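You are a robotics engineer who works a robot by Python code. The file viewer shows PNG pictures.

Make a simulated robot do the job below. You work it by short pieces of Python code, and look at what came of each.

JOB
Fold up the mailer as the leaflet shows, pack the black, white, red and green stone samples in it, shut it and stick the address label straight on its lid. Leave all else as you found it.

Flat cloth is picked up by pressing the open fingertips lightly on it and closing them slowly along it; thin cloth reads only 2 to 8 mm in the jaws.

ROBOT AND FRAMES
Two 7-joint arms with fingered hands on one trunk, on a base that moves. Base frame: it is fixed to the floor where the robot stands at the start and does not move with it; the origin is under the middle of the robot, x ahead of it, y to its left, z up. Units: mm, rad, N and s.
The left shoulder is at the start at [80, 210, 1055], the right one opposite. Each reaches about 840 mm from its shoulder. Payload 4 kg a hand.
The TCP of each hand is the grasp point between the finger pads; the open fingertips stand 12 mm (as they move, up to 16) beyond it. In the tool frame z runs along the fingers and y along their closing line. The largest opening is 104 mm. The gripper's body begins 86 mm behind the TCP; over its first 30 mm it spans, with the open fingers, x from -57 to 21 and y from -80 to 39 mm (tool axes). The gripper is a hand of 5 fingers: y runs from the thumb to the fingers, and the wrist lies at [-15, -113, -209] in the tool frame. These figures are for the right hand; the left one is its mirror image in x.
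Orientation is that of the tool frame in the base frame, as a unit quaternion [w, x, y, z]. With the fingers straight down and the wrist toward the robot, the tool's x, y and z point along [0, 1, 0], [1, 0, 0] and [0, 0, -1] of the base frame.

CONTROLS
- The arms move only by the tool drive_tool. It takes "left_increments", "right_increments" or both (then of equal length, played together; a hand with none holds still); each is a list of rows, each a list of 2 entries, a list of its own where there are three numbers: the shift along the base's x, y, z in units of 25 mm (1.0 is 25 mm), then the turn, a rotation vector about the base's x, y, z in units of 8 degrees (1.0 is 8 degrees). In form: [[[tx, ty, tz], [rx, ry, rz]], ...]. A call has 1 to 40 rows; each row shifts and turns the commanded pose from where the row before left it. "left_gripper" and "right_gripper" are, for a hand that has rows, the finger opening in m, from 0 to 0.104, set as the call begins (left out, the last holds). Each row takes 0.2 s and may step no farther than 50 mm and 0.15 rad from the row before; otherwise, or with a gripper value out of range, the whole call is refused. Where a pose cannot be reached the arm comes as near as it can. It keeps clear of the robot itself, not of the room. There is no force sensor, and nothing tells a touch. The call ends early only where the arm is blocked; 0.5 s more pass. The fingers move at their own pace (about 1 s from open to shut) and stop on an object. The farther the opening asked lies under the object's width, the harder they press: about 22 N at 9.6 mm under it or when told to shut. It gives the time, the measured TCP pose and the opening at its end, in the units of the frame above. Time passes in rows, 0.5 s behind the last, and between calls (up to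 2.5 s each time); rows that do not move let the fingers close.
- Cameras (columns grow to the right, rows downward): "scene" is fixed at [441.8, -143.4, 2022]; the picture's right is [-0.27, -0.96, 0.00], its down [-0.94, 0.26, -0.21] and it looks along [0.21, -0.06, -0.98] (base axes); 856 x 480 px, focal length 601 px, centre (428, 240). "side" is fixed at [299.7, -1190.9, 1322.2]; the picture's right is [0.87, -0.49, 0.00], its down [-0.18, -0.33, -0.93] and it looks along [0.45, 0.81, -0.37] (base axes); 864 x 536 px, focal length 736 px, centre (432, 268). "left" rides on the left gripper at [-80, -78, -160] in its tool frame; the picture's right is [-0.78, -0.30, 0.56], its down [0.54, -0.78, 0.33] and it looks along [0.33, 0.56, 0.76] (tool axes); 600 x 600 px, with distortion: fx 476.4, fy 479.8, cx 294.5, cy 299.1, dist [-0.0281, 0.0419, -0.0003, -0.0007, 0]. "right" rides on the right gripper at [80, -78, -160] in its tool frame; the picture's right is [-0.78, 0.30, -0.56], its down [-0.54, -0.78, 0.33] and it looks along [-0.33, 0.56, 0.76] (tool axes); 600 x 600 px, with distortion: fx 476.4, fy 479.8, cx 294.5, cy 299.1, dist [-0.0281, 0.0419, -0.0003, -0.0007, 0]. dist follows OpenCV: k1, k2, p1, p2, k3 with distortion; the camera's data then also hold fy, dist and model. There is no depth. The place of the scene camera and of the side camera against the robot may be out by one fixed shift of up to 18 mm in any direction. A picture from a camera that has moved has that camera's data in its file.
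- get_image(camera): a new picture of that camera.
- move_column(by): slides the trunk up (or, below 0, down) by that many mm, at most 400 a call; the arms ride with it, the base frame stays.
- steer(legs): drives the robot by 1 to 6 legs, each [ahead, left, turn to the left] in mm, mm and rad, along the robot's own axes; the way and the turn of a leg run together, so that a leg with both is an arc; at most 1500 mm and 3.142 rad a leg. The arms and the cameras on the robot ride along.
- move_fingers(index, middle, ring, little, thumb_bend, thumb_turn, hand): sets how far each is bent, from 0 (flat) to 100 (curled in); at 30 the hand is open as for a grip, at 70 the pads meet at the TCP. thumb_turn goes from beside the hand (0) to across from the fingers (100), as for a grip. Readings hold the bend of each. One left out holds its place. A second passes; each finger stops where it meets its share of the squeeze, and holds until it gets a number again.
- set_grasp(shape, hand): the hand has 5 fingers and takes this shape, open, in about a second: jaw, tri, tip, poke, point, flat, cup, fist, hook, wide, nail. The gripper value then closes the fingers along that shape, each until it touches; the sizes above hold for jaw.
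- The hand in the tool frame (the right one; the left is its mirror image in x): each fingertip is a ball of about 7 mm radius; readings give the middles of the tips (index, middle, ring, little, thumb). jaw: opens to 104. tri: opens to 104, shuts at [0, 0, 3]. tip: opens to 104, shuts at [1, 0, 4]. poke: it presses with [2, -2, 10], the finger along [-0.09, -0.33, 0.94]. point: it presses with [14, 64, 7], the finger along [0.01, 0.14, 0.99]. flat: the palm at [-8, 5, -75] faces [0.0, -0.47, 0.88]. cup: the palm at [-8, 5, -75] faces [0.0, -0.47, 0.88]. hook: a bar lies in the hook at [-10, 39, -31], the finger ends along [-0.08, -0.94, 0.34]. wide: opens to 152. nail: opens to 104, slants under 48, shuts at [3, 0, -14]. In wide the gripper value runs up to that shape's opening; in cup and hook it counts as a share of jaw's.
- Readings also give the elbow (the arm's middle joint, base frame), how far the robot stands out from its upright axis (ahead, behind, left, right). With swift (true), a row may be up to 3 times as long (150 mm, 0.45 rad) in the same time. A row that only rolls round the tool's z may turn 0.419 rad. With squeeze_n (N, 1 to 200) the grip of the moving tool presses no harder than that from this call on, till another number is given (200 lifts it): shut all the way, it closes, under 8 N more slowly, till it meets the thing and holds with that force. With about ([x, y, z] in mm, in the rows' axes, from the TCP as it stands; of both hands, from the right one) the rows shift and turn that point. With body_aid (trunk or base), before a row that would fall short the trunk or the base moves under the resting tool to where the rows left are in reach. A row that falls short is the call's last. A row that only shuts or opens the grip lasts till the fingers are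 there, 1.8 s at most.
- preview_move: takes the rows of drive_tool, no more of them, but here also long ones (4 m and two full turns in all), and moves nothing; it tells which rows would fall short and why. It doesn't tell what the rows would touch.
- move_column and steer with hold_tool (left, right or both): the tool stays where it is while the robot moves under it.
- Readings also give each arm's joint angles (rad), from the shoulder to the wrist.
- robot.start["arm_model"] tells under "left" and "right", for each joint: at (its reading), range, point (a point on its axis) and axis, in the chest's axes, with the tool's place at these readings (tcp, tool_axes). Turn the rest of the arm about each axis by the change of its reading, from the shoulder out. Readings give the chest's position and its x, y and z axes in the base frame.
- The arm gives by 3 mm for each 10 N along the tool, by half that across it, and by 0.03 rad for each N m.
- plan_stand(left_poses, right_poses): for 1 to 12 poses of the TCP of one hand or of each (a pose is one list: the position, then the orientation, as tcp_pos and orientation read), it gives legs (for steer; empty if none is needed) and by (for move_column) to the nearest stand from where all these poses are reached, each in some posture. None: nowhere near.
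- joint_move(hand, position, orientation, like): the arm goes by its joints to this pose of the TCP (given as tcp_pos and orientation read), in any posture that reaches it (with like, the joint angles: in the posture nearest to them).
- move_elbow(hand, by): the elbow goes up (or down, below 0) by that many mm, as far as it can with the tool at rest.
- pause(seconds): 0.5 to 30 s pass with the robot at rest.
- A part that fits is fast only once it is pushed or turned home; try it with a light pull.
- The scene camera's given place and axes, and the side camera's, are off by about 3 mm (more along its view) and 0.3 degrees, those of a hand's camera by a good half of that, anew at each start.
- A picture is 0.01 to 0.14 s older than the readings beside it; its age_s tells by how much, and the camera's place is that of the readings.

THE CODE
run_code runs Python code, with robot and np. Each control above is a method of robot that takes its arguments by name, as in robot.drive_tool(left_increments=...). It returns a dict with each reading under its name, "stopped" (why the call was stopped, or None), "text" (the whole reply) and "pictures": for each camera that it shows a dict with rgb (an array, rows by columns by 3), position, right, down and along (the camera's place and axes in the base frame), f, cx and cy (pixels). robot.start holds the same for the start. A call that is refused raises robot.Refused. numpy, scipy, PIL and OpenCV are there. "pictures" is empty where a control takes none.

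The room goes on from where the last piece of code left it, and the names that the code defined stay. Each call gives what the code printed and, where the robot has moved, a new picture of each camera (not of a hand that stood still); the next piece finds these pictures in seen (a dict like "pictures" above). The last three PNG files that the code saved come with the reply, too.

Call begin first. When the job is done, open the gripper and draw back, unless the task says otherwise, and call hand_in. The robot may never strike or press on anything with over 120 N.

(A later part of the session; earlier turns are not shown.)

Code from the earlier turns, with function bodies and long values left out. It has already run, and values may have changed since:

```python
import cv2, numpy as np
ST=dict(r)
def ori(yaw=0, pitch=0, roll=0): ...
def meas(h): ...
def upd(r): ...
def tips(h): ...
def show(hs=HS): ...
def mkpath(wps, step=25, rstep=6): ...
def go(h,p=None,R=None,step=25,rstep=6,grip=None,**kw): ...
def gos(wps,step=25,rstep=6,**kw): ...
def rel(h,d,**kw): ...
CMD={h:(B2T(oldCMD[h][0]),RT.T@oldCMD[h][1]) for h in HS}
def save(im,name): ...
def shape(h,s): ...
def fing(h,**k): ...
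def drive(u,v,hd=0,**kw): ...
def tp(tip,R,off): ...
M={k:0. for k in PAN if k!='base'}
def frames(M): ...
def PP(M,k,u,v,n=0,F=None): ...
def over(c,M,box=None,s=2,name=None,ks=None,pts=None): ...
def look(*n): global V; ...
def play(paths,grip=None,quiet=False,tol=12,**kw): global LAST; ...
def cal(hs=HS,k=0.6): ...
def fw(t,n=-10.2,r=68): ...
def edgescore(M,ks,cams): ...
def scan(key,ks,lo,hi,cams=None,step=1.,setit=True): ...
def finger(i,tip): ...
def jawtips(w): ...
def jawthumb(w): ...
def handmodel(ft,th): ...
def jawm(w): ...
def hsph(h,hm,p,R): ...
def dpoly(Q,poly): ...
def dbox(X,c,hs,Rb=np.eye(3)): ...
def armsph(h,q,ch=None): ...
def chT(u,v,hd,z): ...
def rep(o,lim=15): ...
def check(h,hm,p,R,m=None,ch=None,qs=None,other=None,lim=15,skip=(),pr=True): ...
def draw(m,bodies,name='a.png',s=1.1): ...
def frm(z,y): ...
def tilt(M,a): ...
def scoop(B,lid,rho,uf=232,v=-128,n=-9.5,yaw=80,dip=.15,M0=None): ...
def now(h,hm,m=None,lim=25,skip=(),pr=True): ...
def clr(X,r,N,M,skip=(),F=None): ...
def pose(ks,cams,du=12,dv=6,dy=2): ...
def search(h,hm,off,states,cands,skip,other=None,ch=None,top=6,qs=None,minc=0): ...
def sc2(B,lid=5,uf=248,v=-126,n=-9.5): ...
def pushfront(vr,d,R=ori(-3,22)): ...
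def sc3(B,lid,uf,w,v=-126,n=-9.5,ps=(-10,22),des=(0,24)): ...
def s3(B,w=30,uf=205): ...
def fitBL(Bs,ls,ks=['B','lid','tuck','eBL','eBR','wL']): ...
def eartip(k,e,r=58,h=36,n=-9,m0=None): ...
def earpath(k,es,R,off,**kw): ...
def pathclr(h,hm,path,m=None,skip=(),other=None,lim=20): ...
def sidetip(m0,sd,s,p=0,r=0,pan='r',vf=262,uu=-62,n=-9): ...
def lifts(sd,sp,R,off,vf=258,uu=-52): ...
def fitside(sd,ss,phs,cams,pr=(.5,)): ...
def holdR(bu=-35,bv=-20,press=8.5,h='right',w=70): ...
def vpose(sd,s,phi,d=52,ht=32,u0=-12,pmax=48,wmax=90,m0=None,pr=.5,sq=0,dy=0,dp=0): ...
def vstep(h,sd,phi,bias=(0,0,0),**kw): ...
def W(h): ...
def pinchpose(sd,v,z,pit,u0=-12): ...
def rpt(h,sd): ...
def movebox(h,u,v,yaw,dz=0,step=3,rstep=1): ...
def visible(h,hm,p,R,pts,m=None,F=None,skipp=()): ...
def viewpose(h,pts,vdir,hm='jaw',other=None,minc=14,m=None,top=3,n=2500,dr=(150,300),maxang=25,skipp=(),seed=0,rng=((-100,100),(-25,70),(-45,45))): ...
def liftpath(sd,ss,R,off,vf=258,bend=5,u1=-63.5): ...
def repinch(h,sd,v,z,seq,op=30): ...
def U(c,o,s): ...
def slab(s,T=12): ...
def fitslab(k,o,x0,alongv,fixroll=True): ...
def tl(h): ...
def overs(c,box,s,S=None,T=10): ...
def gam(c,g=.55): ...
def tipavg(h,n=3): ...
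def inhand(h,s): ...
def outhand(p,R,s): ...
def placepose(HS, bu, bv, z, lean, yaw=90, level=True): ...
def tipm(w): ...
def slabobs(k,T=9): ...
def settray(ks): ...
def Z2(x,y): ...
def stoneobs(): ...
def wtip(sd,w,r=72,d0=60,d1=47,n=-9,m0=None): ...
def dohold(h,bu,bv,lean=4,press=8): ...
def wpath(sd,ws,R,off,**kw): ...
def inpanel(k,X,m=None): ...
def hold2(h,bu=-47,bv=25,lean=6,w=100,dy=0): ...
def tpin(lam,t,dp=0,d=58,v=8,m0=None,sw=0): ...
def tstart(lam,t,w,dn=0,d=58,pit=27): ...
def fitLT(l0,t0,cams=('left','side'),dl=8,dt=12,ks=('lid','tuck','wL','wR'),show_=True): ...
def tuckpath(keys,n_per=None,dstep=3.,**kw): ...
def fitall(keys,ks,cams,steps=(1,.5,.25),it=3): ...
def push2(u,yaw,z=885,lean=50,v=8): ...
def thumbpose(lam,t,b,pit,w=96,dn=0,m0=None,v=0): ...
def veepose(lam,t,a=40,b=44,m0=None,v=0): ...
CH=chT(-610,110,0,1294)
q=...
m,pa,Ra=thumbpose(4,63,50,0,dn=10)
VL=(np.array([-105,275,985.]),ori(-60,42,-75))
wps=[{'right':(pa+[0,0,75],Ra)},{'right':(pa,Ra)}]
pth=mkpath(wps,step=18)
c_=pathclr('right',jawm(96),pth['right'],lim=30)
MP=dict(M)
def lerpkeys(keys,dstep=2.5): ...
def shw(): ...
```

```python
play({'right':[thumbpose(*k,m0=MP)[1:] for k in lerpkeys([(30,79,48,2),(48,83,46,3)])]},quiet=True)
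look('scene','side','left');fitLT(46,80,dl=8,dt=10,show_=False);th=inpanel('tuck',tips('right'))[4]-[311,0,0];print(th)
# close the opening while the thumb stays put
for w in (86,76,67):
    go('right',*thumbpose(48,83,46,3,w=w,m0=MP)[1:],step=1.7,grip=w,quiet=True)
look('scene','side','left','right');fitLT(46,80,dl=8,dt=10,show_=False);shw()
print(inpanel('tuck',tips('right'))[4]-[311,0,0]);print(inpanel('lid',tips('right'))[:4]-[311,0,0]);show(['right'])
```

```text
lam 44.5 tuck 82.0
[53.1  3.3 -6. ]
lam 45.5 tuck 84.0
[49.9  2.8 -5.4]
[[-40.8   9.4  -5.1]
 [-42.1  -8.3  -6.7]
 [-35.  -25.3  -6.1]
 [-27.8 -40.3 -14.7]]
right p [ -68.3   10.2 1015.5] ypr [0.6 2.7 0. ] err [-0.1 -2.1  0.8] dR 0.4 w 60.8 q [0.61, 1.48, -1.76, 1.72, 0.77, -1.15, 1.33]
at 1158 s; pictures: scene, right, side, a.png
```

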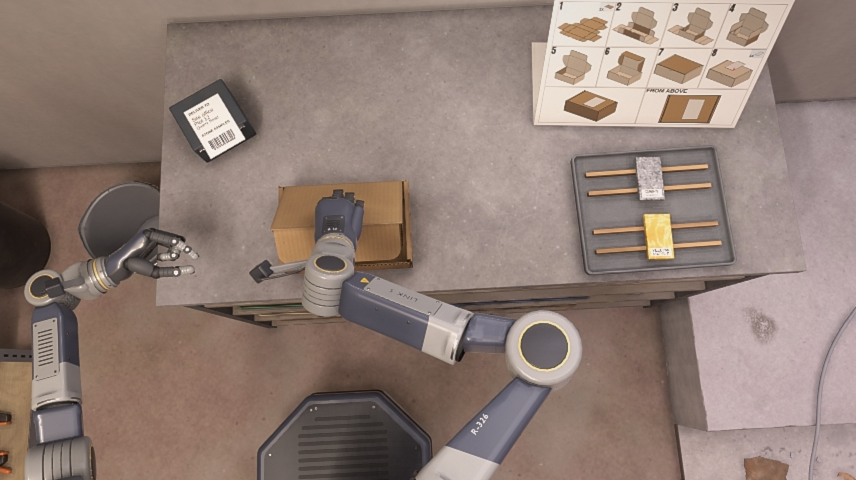

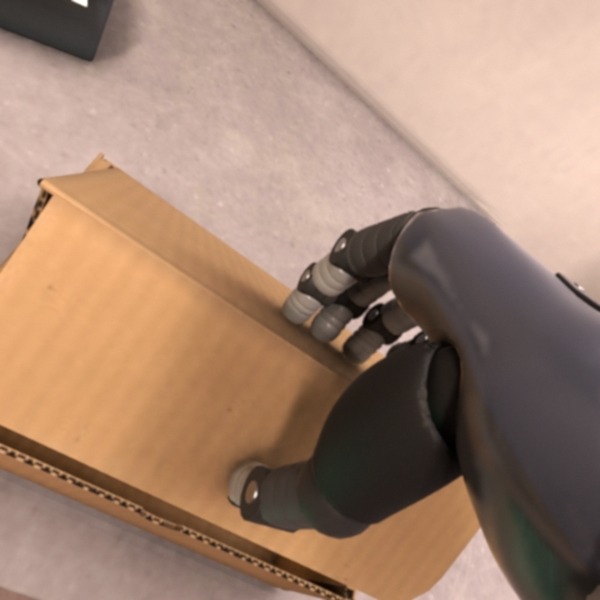

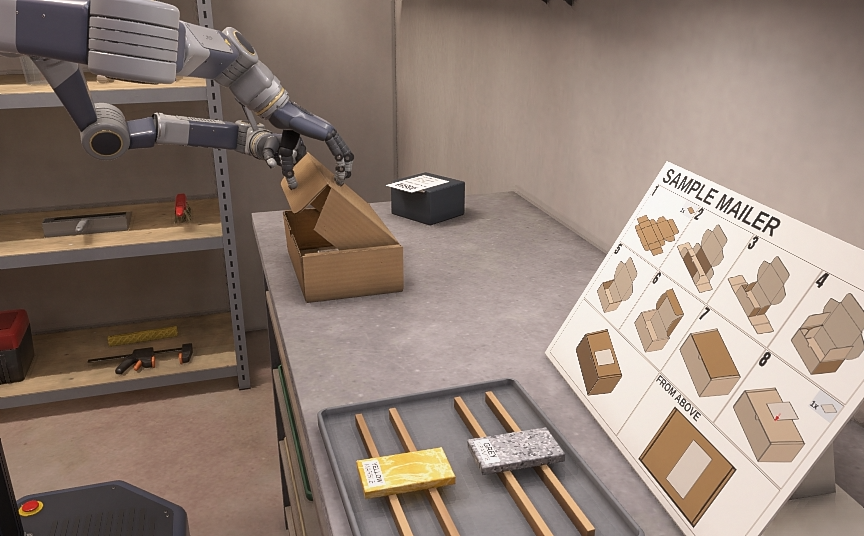

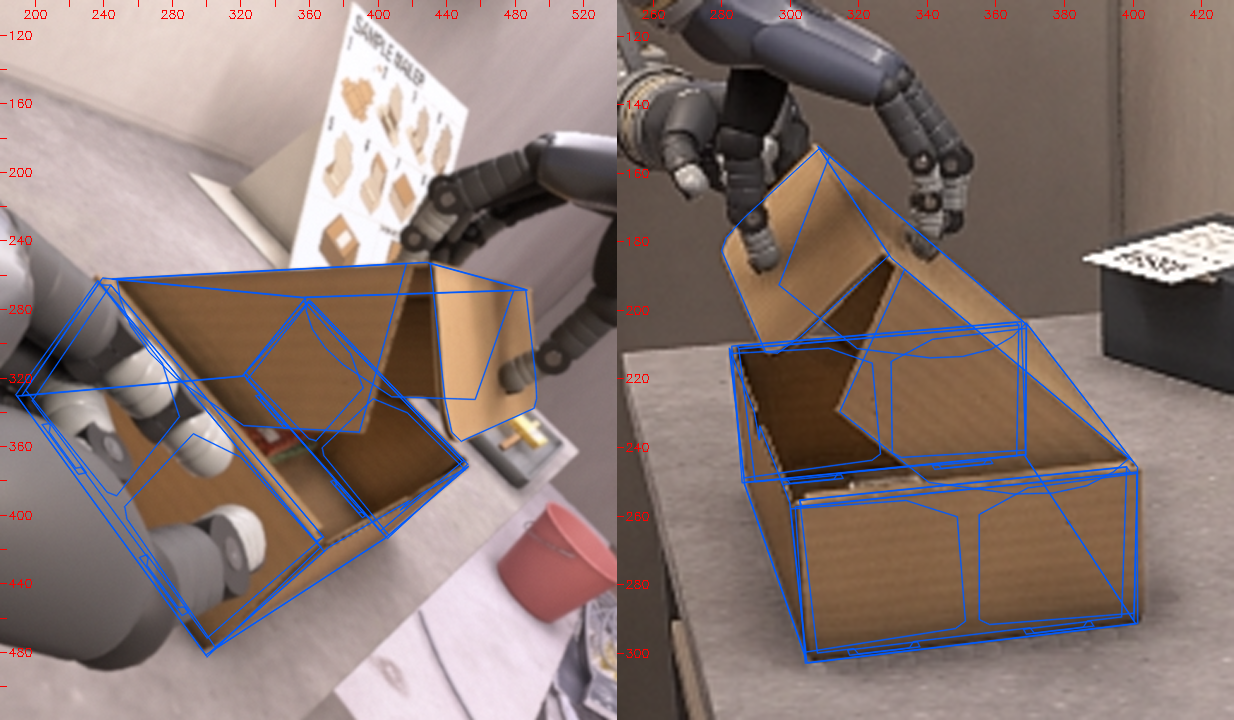

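```python
def veepose(lam,t,a=40,b=44,m0=None,v=0,n=6.0):
    m={**(m0 or M),'lid':lam+2,'tuck':t};Rb=frames(m)['base'][0]
    T=PP(m,'tuck',311+b,v+5,-n);Fp=PP(m,'lid',311-a,v+5,-n);y=(Fp-T)@Rb;pit=np.degrees(np.arctan2(y[2],y[0]));w=np.linalg.norm(y)-15
    R=Rb@ori(0,pit,0);return m,tp(T,R,[0,-8-w/2,2.5]),R,w,pit
m,p,R,w,pit=veepose(45.5,84,41,50,MP);print(p,w,pit,CMD['right'][0],tl('right').round(1))
for k in [(47,90,41,49),(49,96,41,48),(51,101,41,47),(53,106,41,46)]:
    m,p,R,w,pit=veepose(*k,m0=MP);print(k,round(w,1),round(pit,1))
```

```text
[ -67.9   12.3 1014.6] 60.89504963951383 2.051131446696624 [ -68.1   12.3 1014.7] [[  6.4  36.9   4.3]
 [-11.3  38.9   4.2]
 [-28.3  33.6  -0.7]
 [-43.3  34.9 -11.8]
 [  0.1 -37.7   3.4]]
(47, 90, 41, 49) 57.3 6.5
(49, 96, 41, 48) 53.7 11.3
(51, 101, 41, 47) 50.4 15.6
(53, 106, 41, 46) 47.1 19.7
at 1158 s; pictures: none, as the robot has not moved
```

```python
def vgo(k,cmdw=None,**kw):
    m,p,R,w,pit=veepose(*k,m0=MP);go('right',p,R,step=2.5,rstep=1.5,grip=w if cmdw is None else (None if cmdw<0 else cmdw),quiet=True,**kw)
    look('scene','side','left','right');fitLT(k[0],k[1],dl=5,dt=12,show_=False);t=tl('right')
    print(k,'w plan %.1f read %.1f span %.1f'%(w,ST['right_grip_width'],t[0,1]-t[4,1]-15),'err',(meas('right')[0]-CMD['right'][0]).round(1),'thumb',(inpanel('tuck',tips('right'))[4]-[311,0,0]).round(1),'idx',(inpanel('lid',tips('right'))[0]-[311,0,0]).round(1),'tip',((PP(M,'tuck',383,0,-1.5)-PP(M,'F',-157,0,1.5))@frames(M)['base'][0]).round(1))
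vgo((47,90,41,49));shw()
```

```text
lam 48.0 tuck 87.0
(47, 90, 41, 49) w plan 57.3 read 56.4 span 55.2 err [-1.8 -1.6  2.8] thumb [46.   2.5 -7.5] idx [-37.8   8.9  -6. ] tip [-5.4 -0.  53.1]
at 1159 s; pictures: scene, right, side, a.png
```

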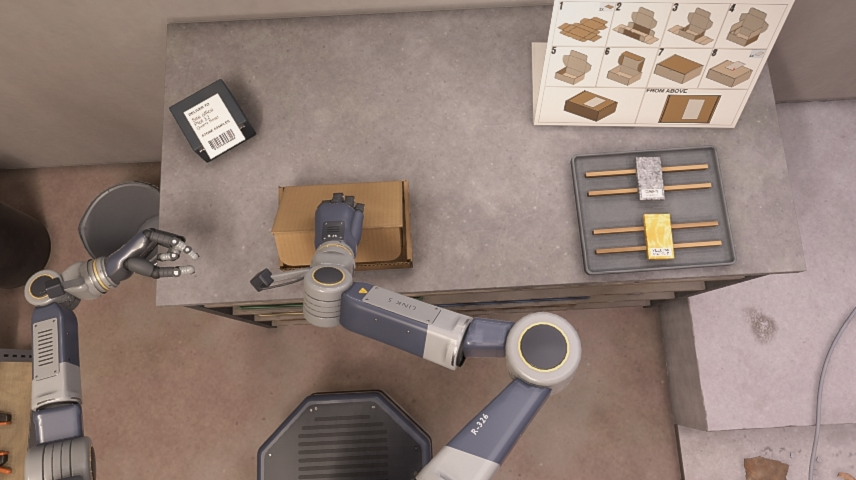

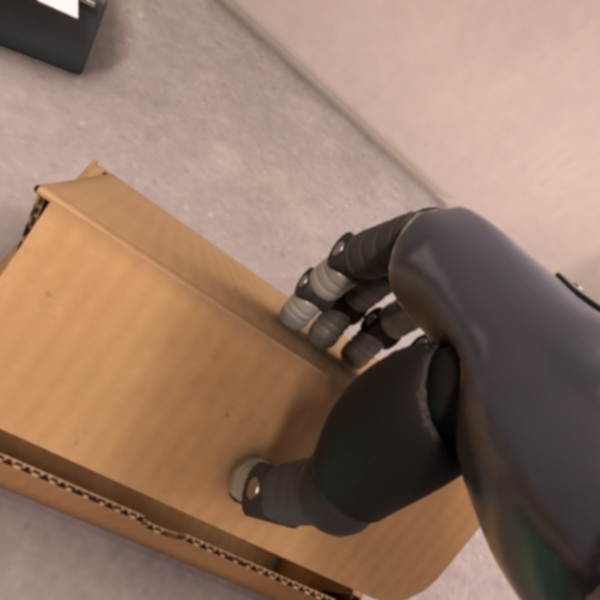

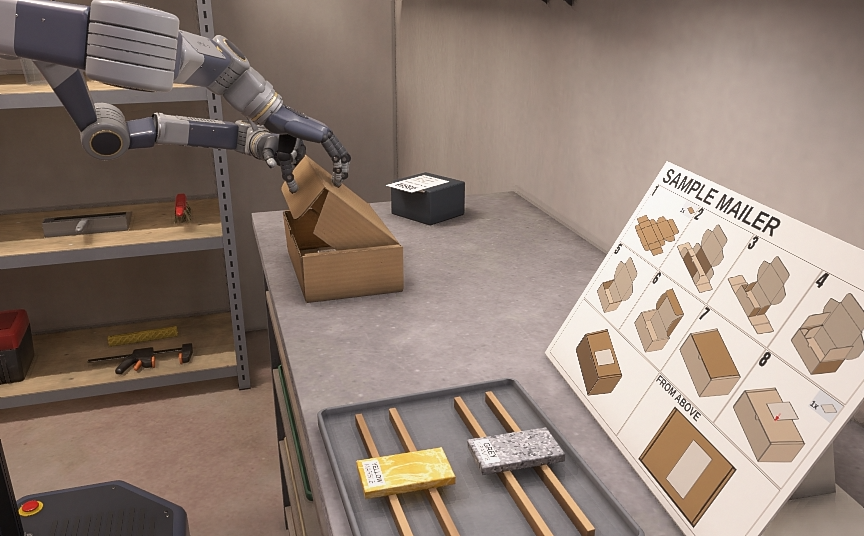

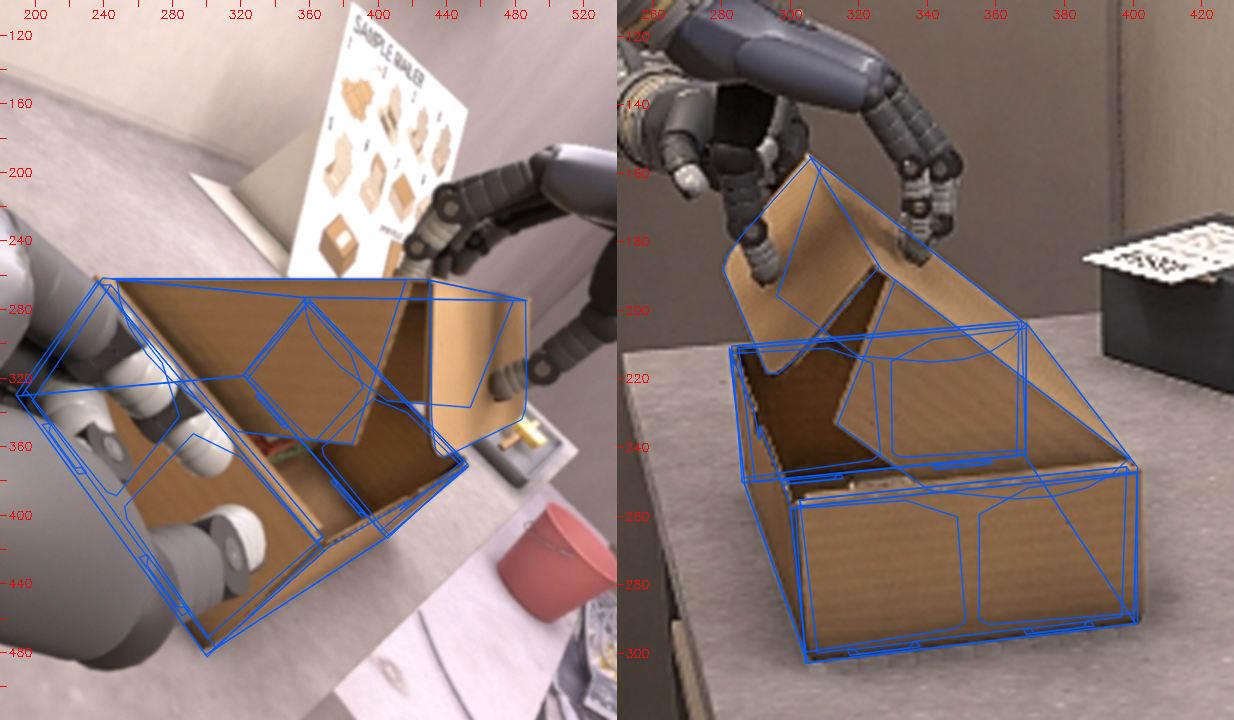

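```python
cal('right')
for k in [(50,95,38,46),(52,101,38,45),(54,107,37,44)]: vgo(k)
shw()
```

```text
lam 50.5 tuck 95.0
(50, 95, 38, 46) w plan 50.9 read 50.5 span 52.0 err [ 0.1 -1.6 -0.3] thumb [46.8  3.7 -6.8] idx [-39.1   9.2  -5.2] tip [ 0.1 -0.  39.4]
lam 52.5 tuck 100.0
(52, 101, 38, 45) w plan 47.3 read 48.0 span 47.3 err [ 0.3 -0.8  0.1] thumb [44.9  4.  -5.1] idx [-38.3  10.6  -6.1] tip [ 4.2 -0.  30.5]
lam 54.5 tuck 108.0
(54, 107, 37, 44) w plan 43.1 read 44.6 span 44.2 err [ 0.9 -0.6  0.8] thumb [42.1  4.3 -6.4] idx [-39.4  11.4  -7.5] tip [12.5 -0.  21.2]
at 1163 s; pictures: scene, right, side, a.png
```

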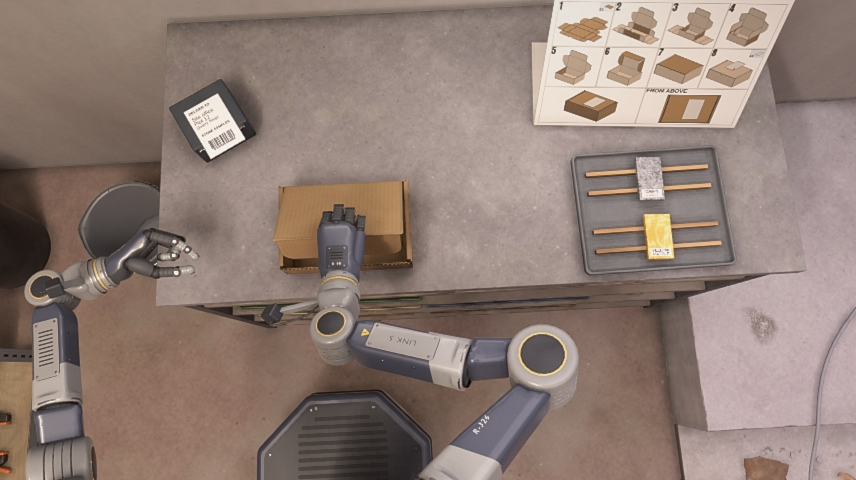

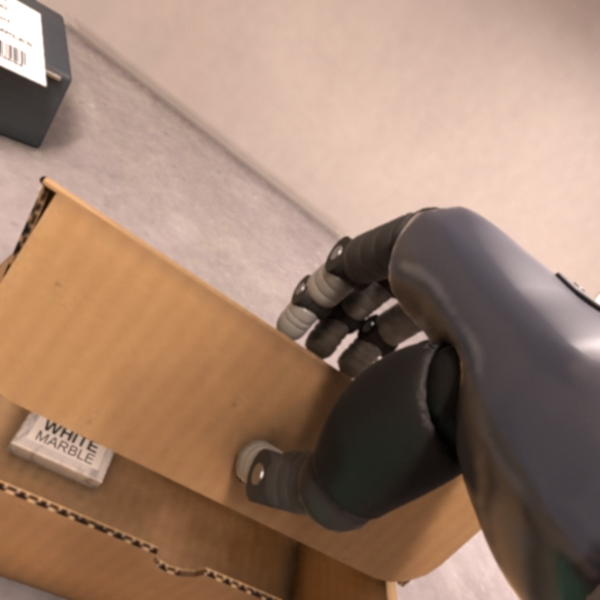

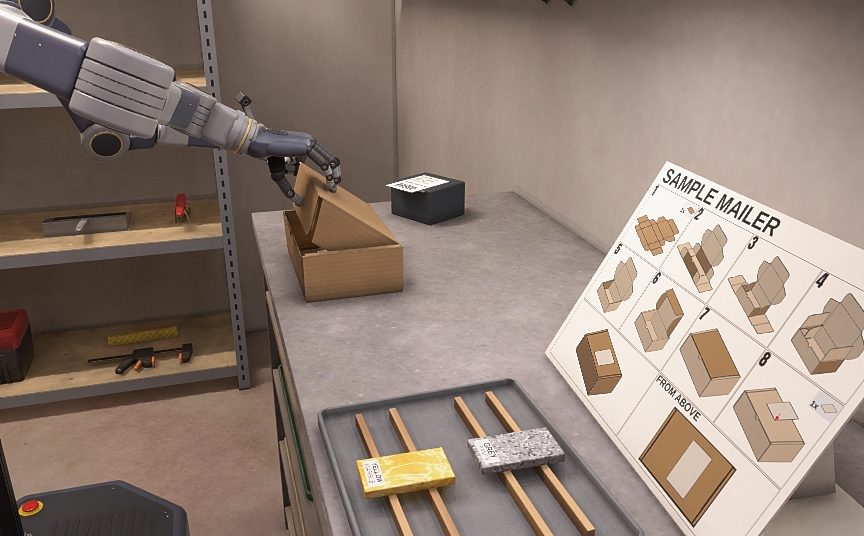

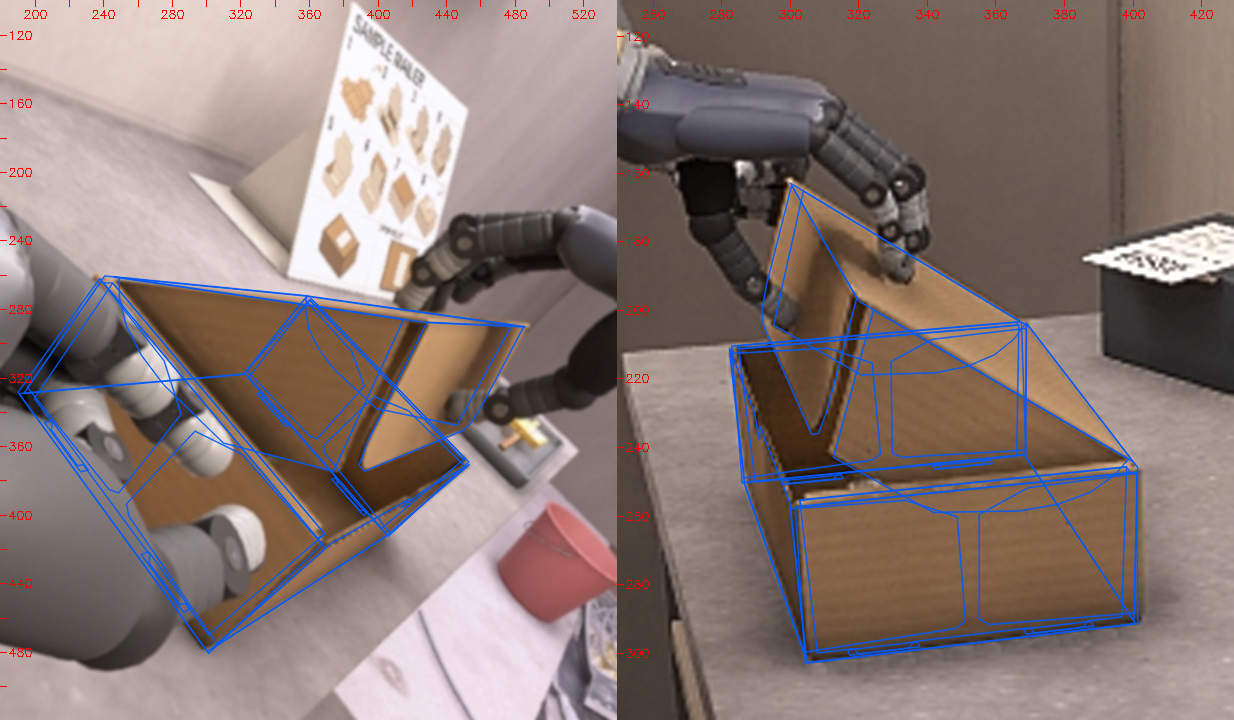

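```python
vgo((58,107,37,44),-1);vgo((62,107,37,44),-1);shw();save(V['right']['rgb'],'b.png')
```

```text
lam 59.0 tuck 108.0
(58, 107, 37, 44) w plan 43.1 read 44.8 span 44.5 err [-0.  -0.2  0.2] thumb [41.5  4.1 -7.5] idx [-39.1  11.8  -7.5] tip [11.3 -0.   9.4]
lam 63.0 tuck 108.0
(62, 107, 37, 44) w plan 43.1 read 44.8 span 47.0 err [0.  0.4 0.1] thumb [43.   5.  -8.5] idx [-38.9  11.9  -8.4] tip [11. -0. -1.]
at 1166 s; pictures: scene, right, side, a.png, b.png
```

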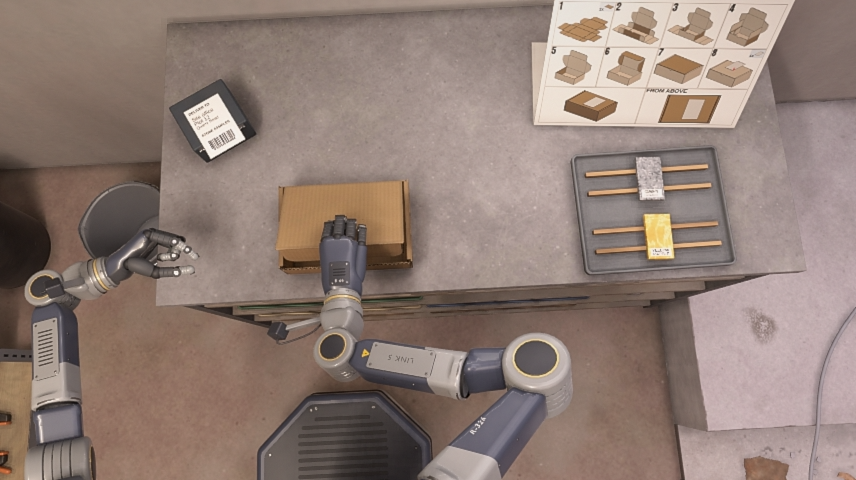

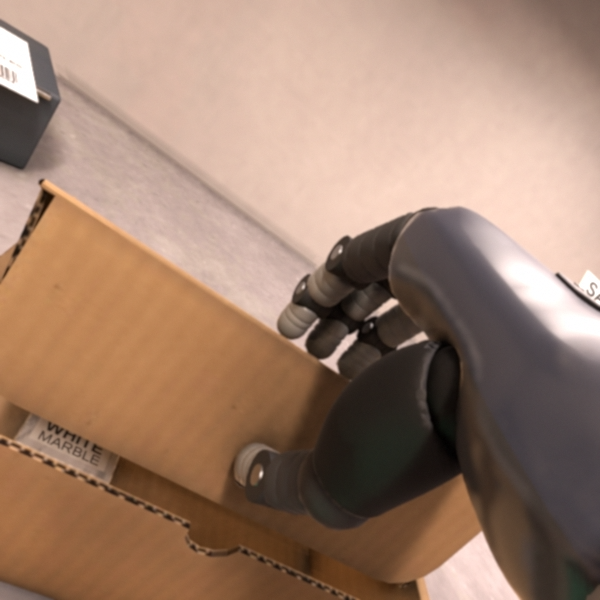

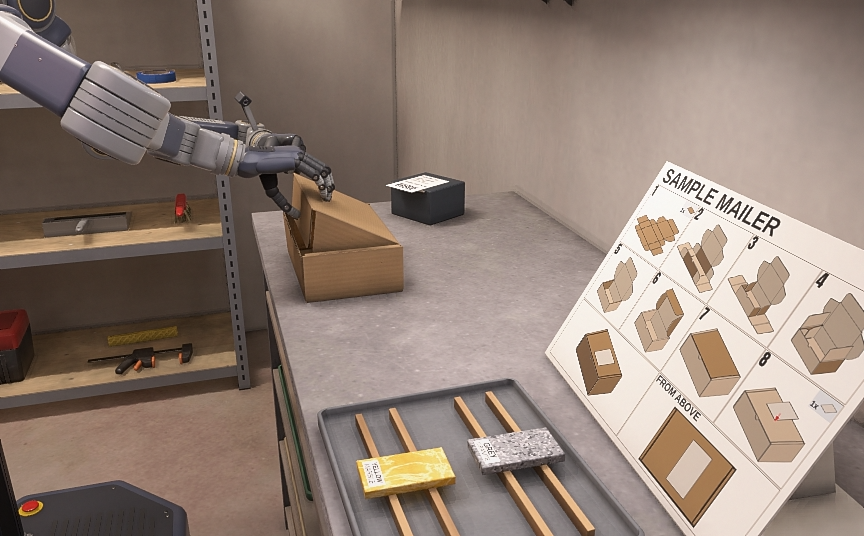

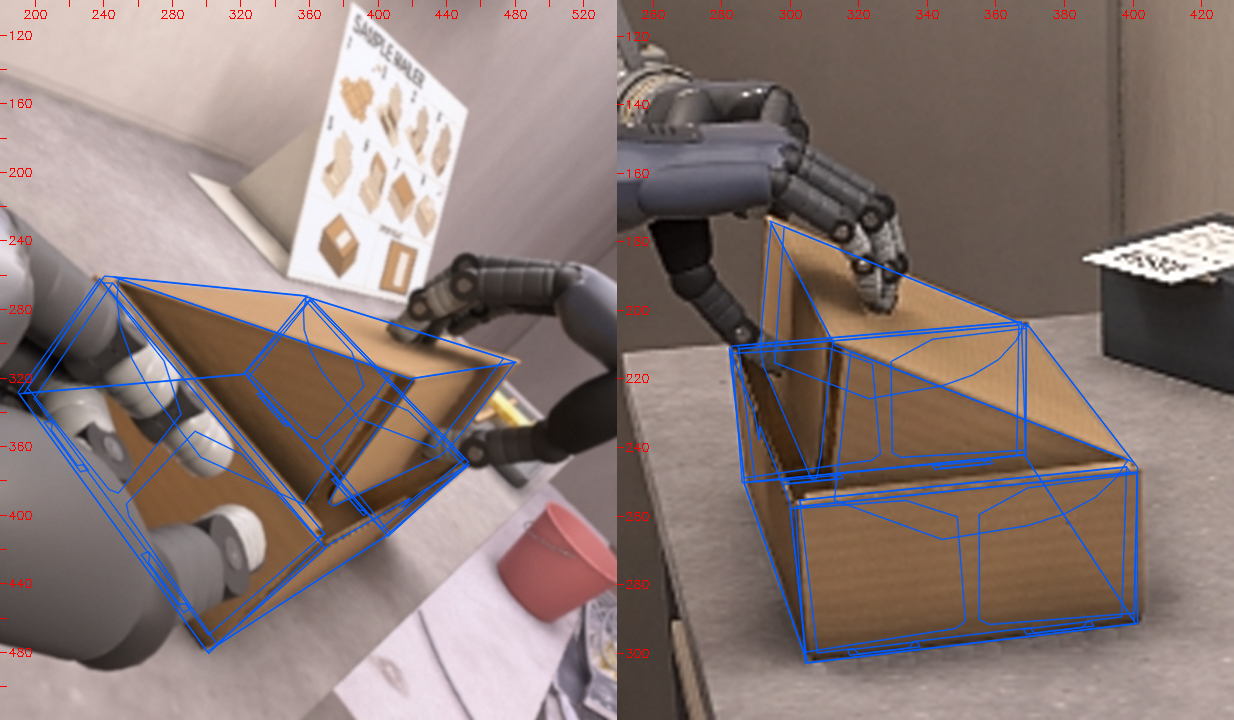

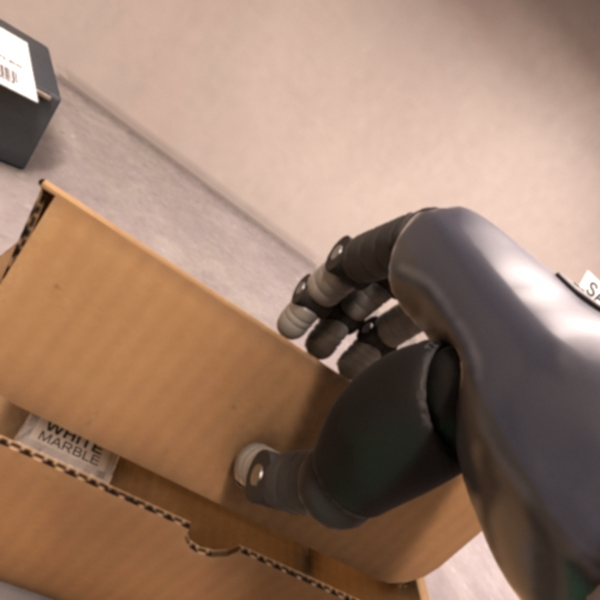

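```python
vgo((68.5,107,37,44),-1);now('right',jawm(45),lim=12,skip=(('tuck','td'),('lid','f')))
print({k:v for k,v in ST.items() if 'right' in k and ('bend' in k or 'finger' in k)})
fing('right',thumb_bend=36)
look('scene','side','left','right');fitLT(69,100,dl=5,dt=12,show_=False);print(tl('right').round(1),inpanel('lid',tips('right'))[:3]-[311,0,0]);shw()
```

```text
lam 70.0 tuck 101.0
(68.5, 107, 37, 44) w plan 43.1 read 43.9 span 44.2 err [0.2 0.3 0.1] thumb [41.   5.6 -2.6] idx [-38.9  11.2  -7.9] tip [  3.5  -0.  -18.3]
right now: tuck/tm:5 F/td:7
{'right_bend': [54.0, 54.0, 56.0, 58.0, 53.0, 100.0], 'right_fingertips': [[5.7, 28.3, 4.5], [-11.1, 27.8, 3.9], [-27.0, 26.5, -0.1], [-43.6, 25.9, -12.0], [0.4, -30.9, 2.2]]}
lam 70.5 tuck 98.0
[[  5.7  28.3   4.5]
 [-11.5  27.3   3.4]
 [-27.   26.5  -0.1]
 [-43.6  25.9 -12. ]
 [ -3.1 -52.7   2.3]] [[-40.3  10.7  -9. ]
 [-38.8  -6.5  -8.8]
 [-35.5 -22.  -10.1]]
at 1169 s; pictures: scene, right, side, a.png
```

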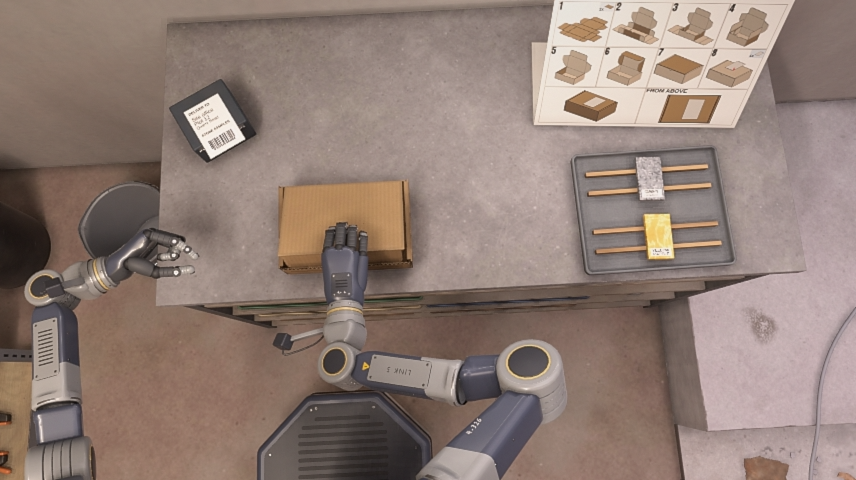

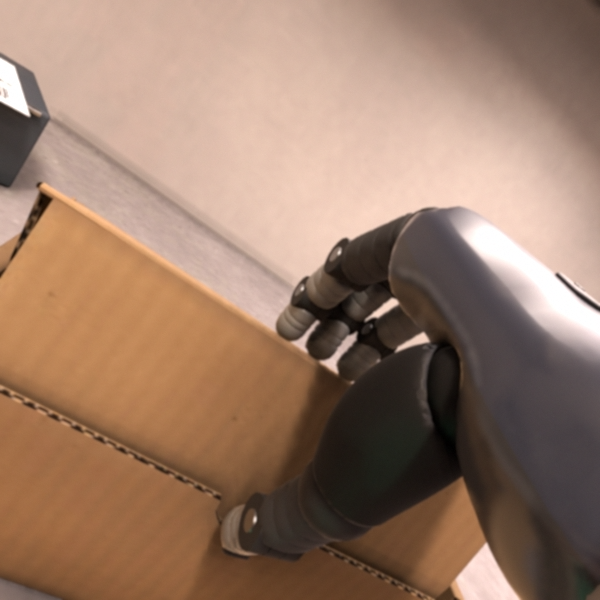

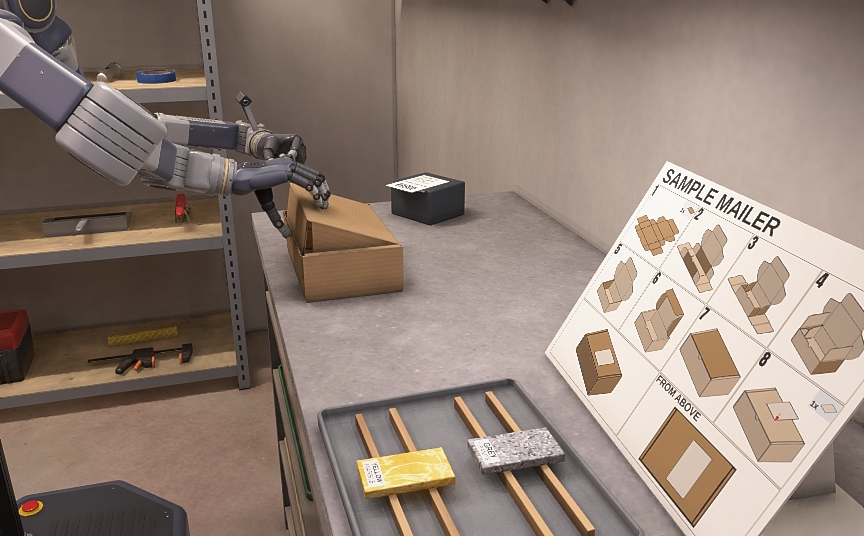

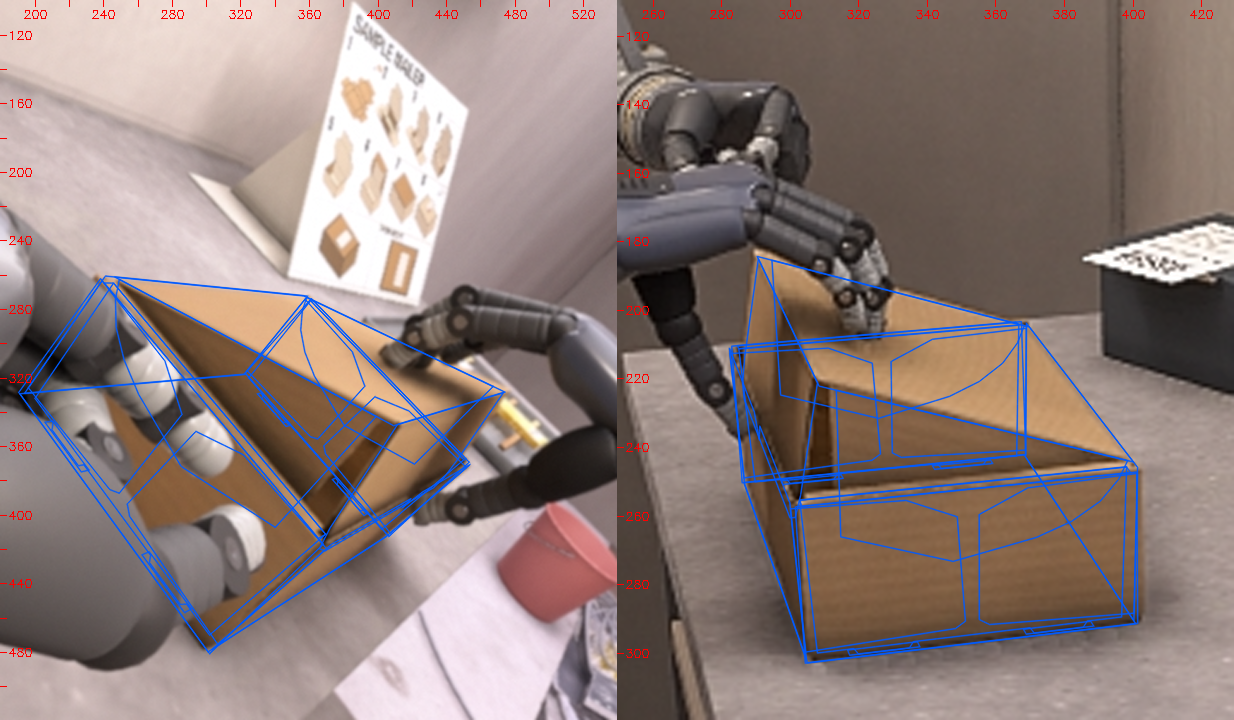

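```python
fing('right',thumb_bend=18);print(tl('right')[4])
IDX=np.array([5.7,28.3,4.5])
def lidpush(lam,pit,a=40,n=7.5,v=11,m0=None):
    m={**(m0 or MP),'lid':lam+2};R=frames(m)['base'][0]@ori(0,pit,0)
    return tp(PP(m,'lid',311-a,v,-n),R,IDX),R
print(lidpush(70,30)[0],CMD['right'][0],meas('right')[0])
pit0=veepose(68.5,107,37,44,MP)[4];print(pit0)
for lam,pit in ((70,pit0),(82,26),(91,22)):
    p,R=lidpush(lam,pit);th=p+R@tl('right')[4];print(lam,'thumb vs front wall',inpanel('F',th).round(1))
play({'right':[lidpush(l,np.interp(l,[70,82,91],[pit0,26,22])) for l in np.arange(71,82.1,1)]})
look('scene','side','left','right');fitLT(82,95,dl=5,dt=10,show_=False);print(inpanel('lid',tips('right'))[:3]-[311,0,0]);shw()
```

```text
[ -6.3 -68.3  -2.2]
[-85.4  12.5 965.7] [-84.9  12.2 963. ] [-83.5  12.1 962.7]
37.55781544332976
70 thumb vs front wall [-150.3   -1.   -23. ]
82 thumb vs front wall [-145.3   -1.   -39.6]
91 thumb vs front wall [-134.1   -1.   -44.5]
right p [-92.9  10.3 945.1] ypr [ 0.7 26.3  0.3] err [ 0.4 -2.1  0.2] dR 0.6 w 82.8 q [0.7, 1.15, -2.12, 1.82, -0.21, -1.21, 1.82]
lam 82.0 tuck 89.0
[[-41.    8.8  -8.6]
 [-42.2  -7.9  -9.3]
 [-36.4 -23.7 -10.6]]
at 1172 s; pictures: scene, right, side, a.png
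```

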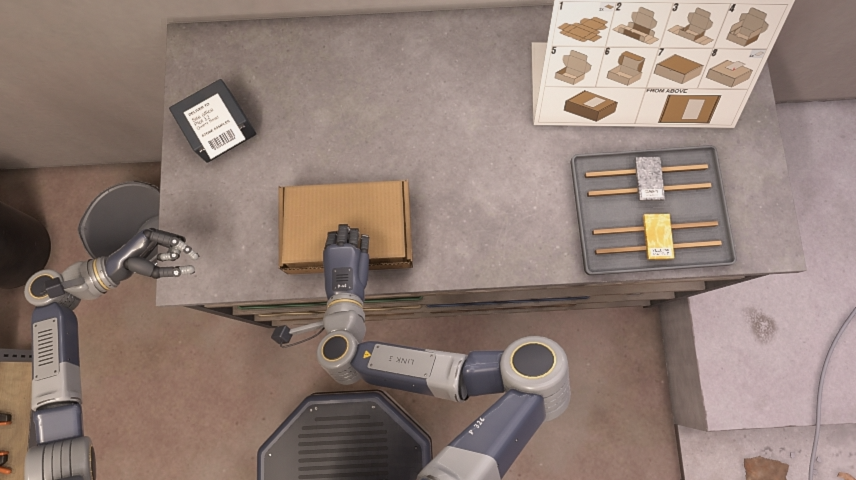

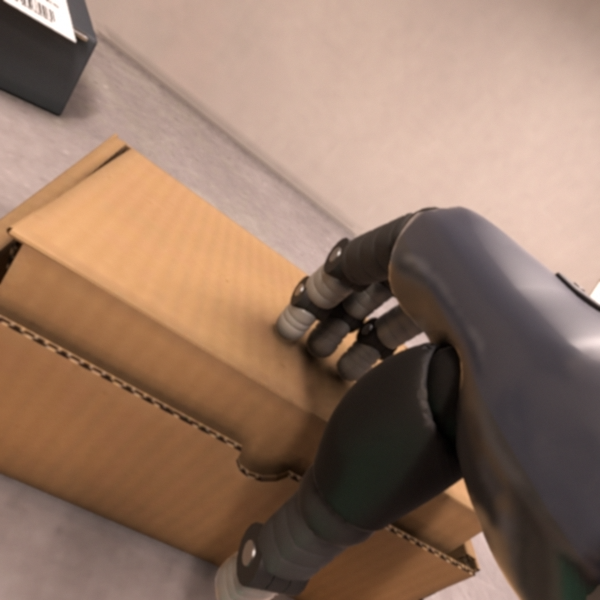

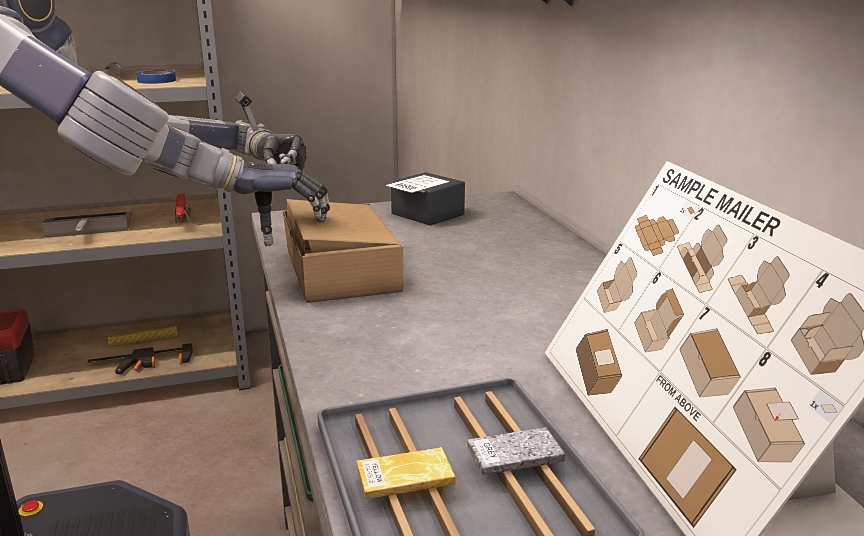

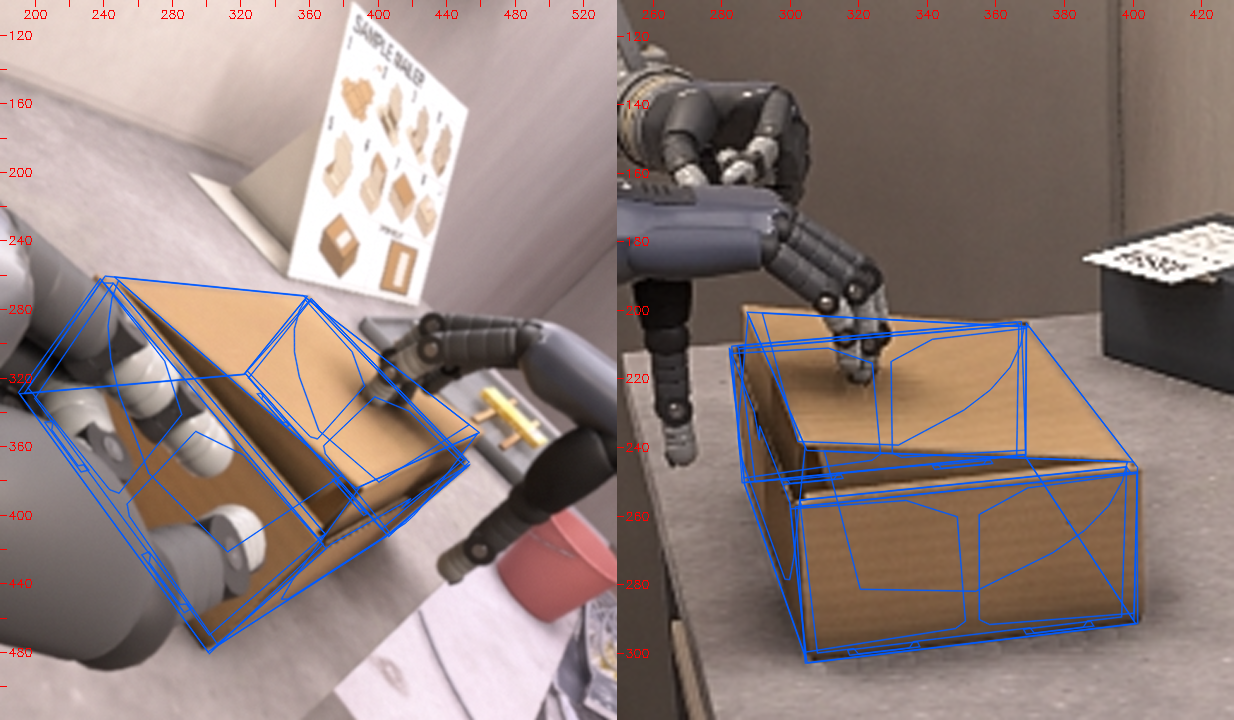

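```python
for l0,l1 in ((83,88),(89,91.6)):
    play({'right':[lidpush(l,np.interp(l,[70,82,91],[pit0,26,22])) for l in np.linspace(l0,l1,5)]})
    look('scene','side','left','right');fitLT(l1,89,dl=4,dt=2,show_=False);print(inpanel('lid',tips('right'))[:3]-[311,0,0])
save(np.hstack([over(V['left'],None,(180,200,540,520),720/320)[:720],over(V['side'],None,(250,170,430,320),720/150)[:720]]),'b.png')
rel('right',[0,0,20],step=4,quiet=True);upd(robot.pause(seconds=2))
look('scene','side','left','right');fitLT(88,89,dl=5,dt=2,show_=False)
save(np.hstack([over(V['left'],None,(180,200,540,520),720/320)[:720],over(V['side'],None,(250,170,430,320),720/150)[:720]]),'c.png')
```

```text
right p [-95.   11.7 934.5] ypr [ 0.7 23.7  0.2] err [ 0.5 -0.7  0.2] dR 0.5 w 82.8 q [0.69, 1.16, -2.12, 1.81, -0.14, -1.19, 1.81]
lam 89.0 tuck 87.0
[[-40.4  10.2 -10.6]
 [-42.6  -6.5 -10.9]
 [-37.1 -22.3 -13.2]]
right p [-95.4  12.6 927.6] ypr [ 0.6 22.3  0.3] err [ 0.7  0.2 -0.2] dR 0.4 w 82.8 q [0.69, 1.16, -2.11, 1.8, -0.12, -1.18, 1.8]
lam 92.1 tuck 87.0
[[-40.7  11.   -9.2]
 [-42.9  -5.6  -9.3]
 [-37.5 -21.5 -11.9]]
lam 92.5 tuck 87.0
at 1178 s; pictures: scene, right, side, b.png, c.png
```

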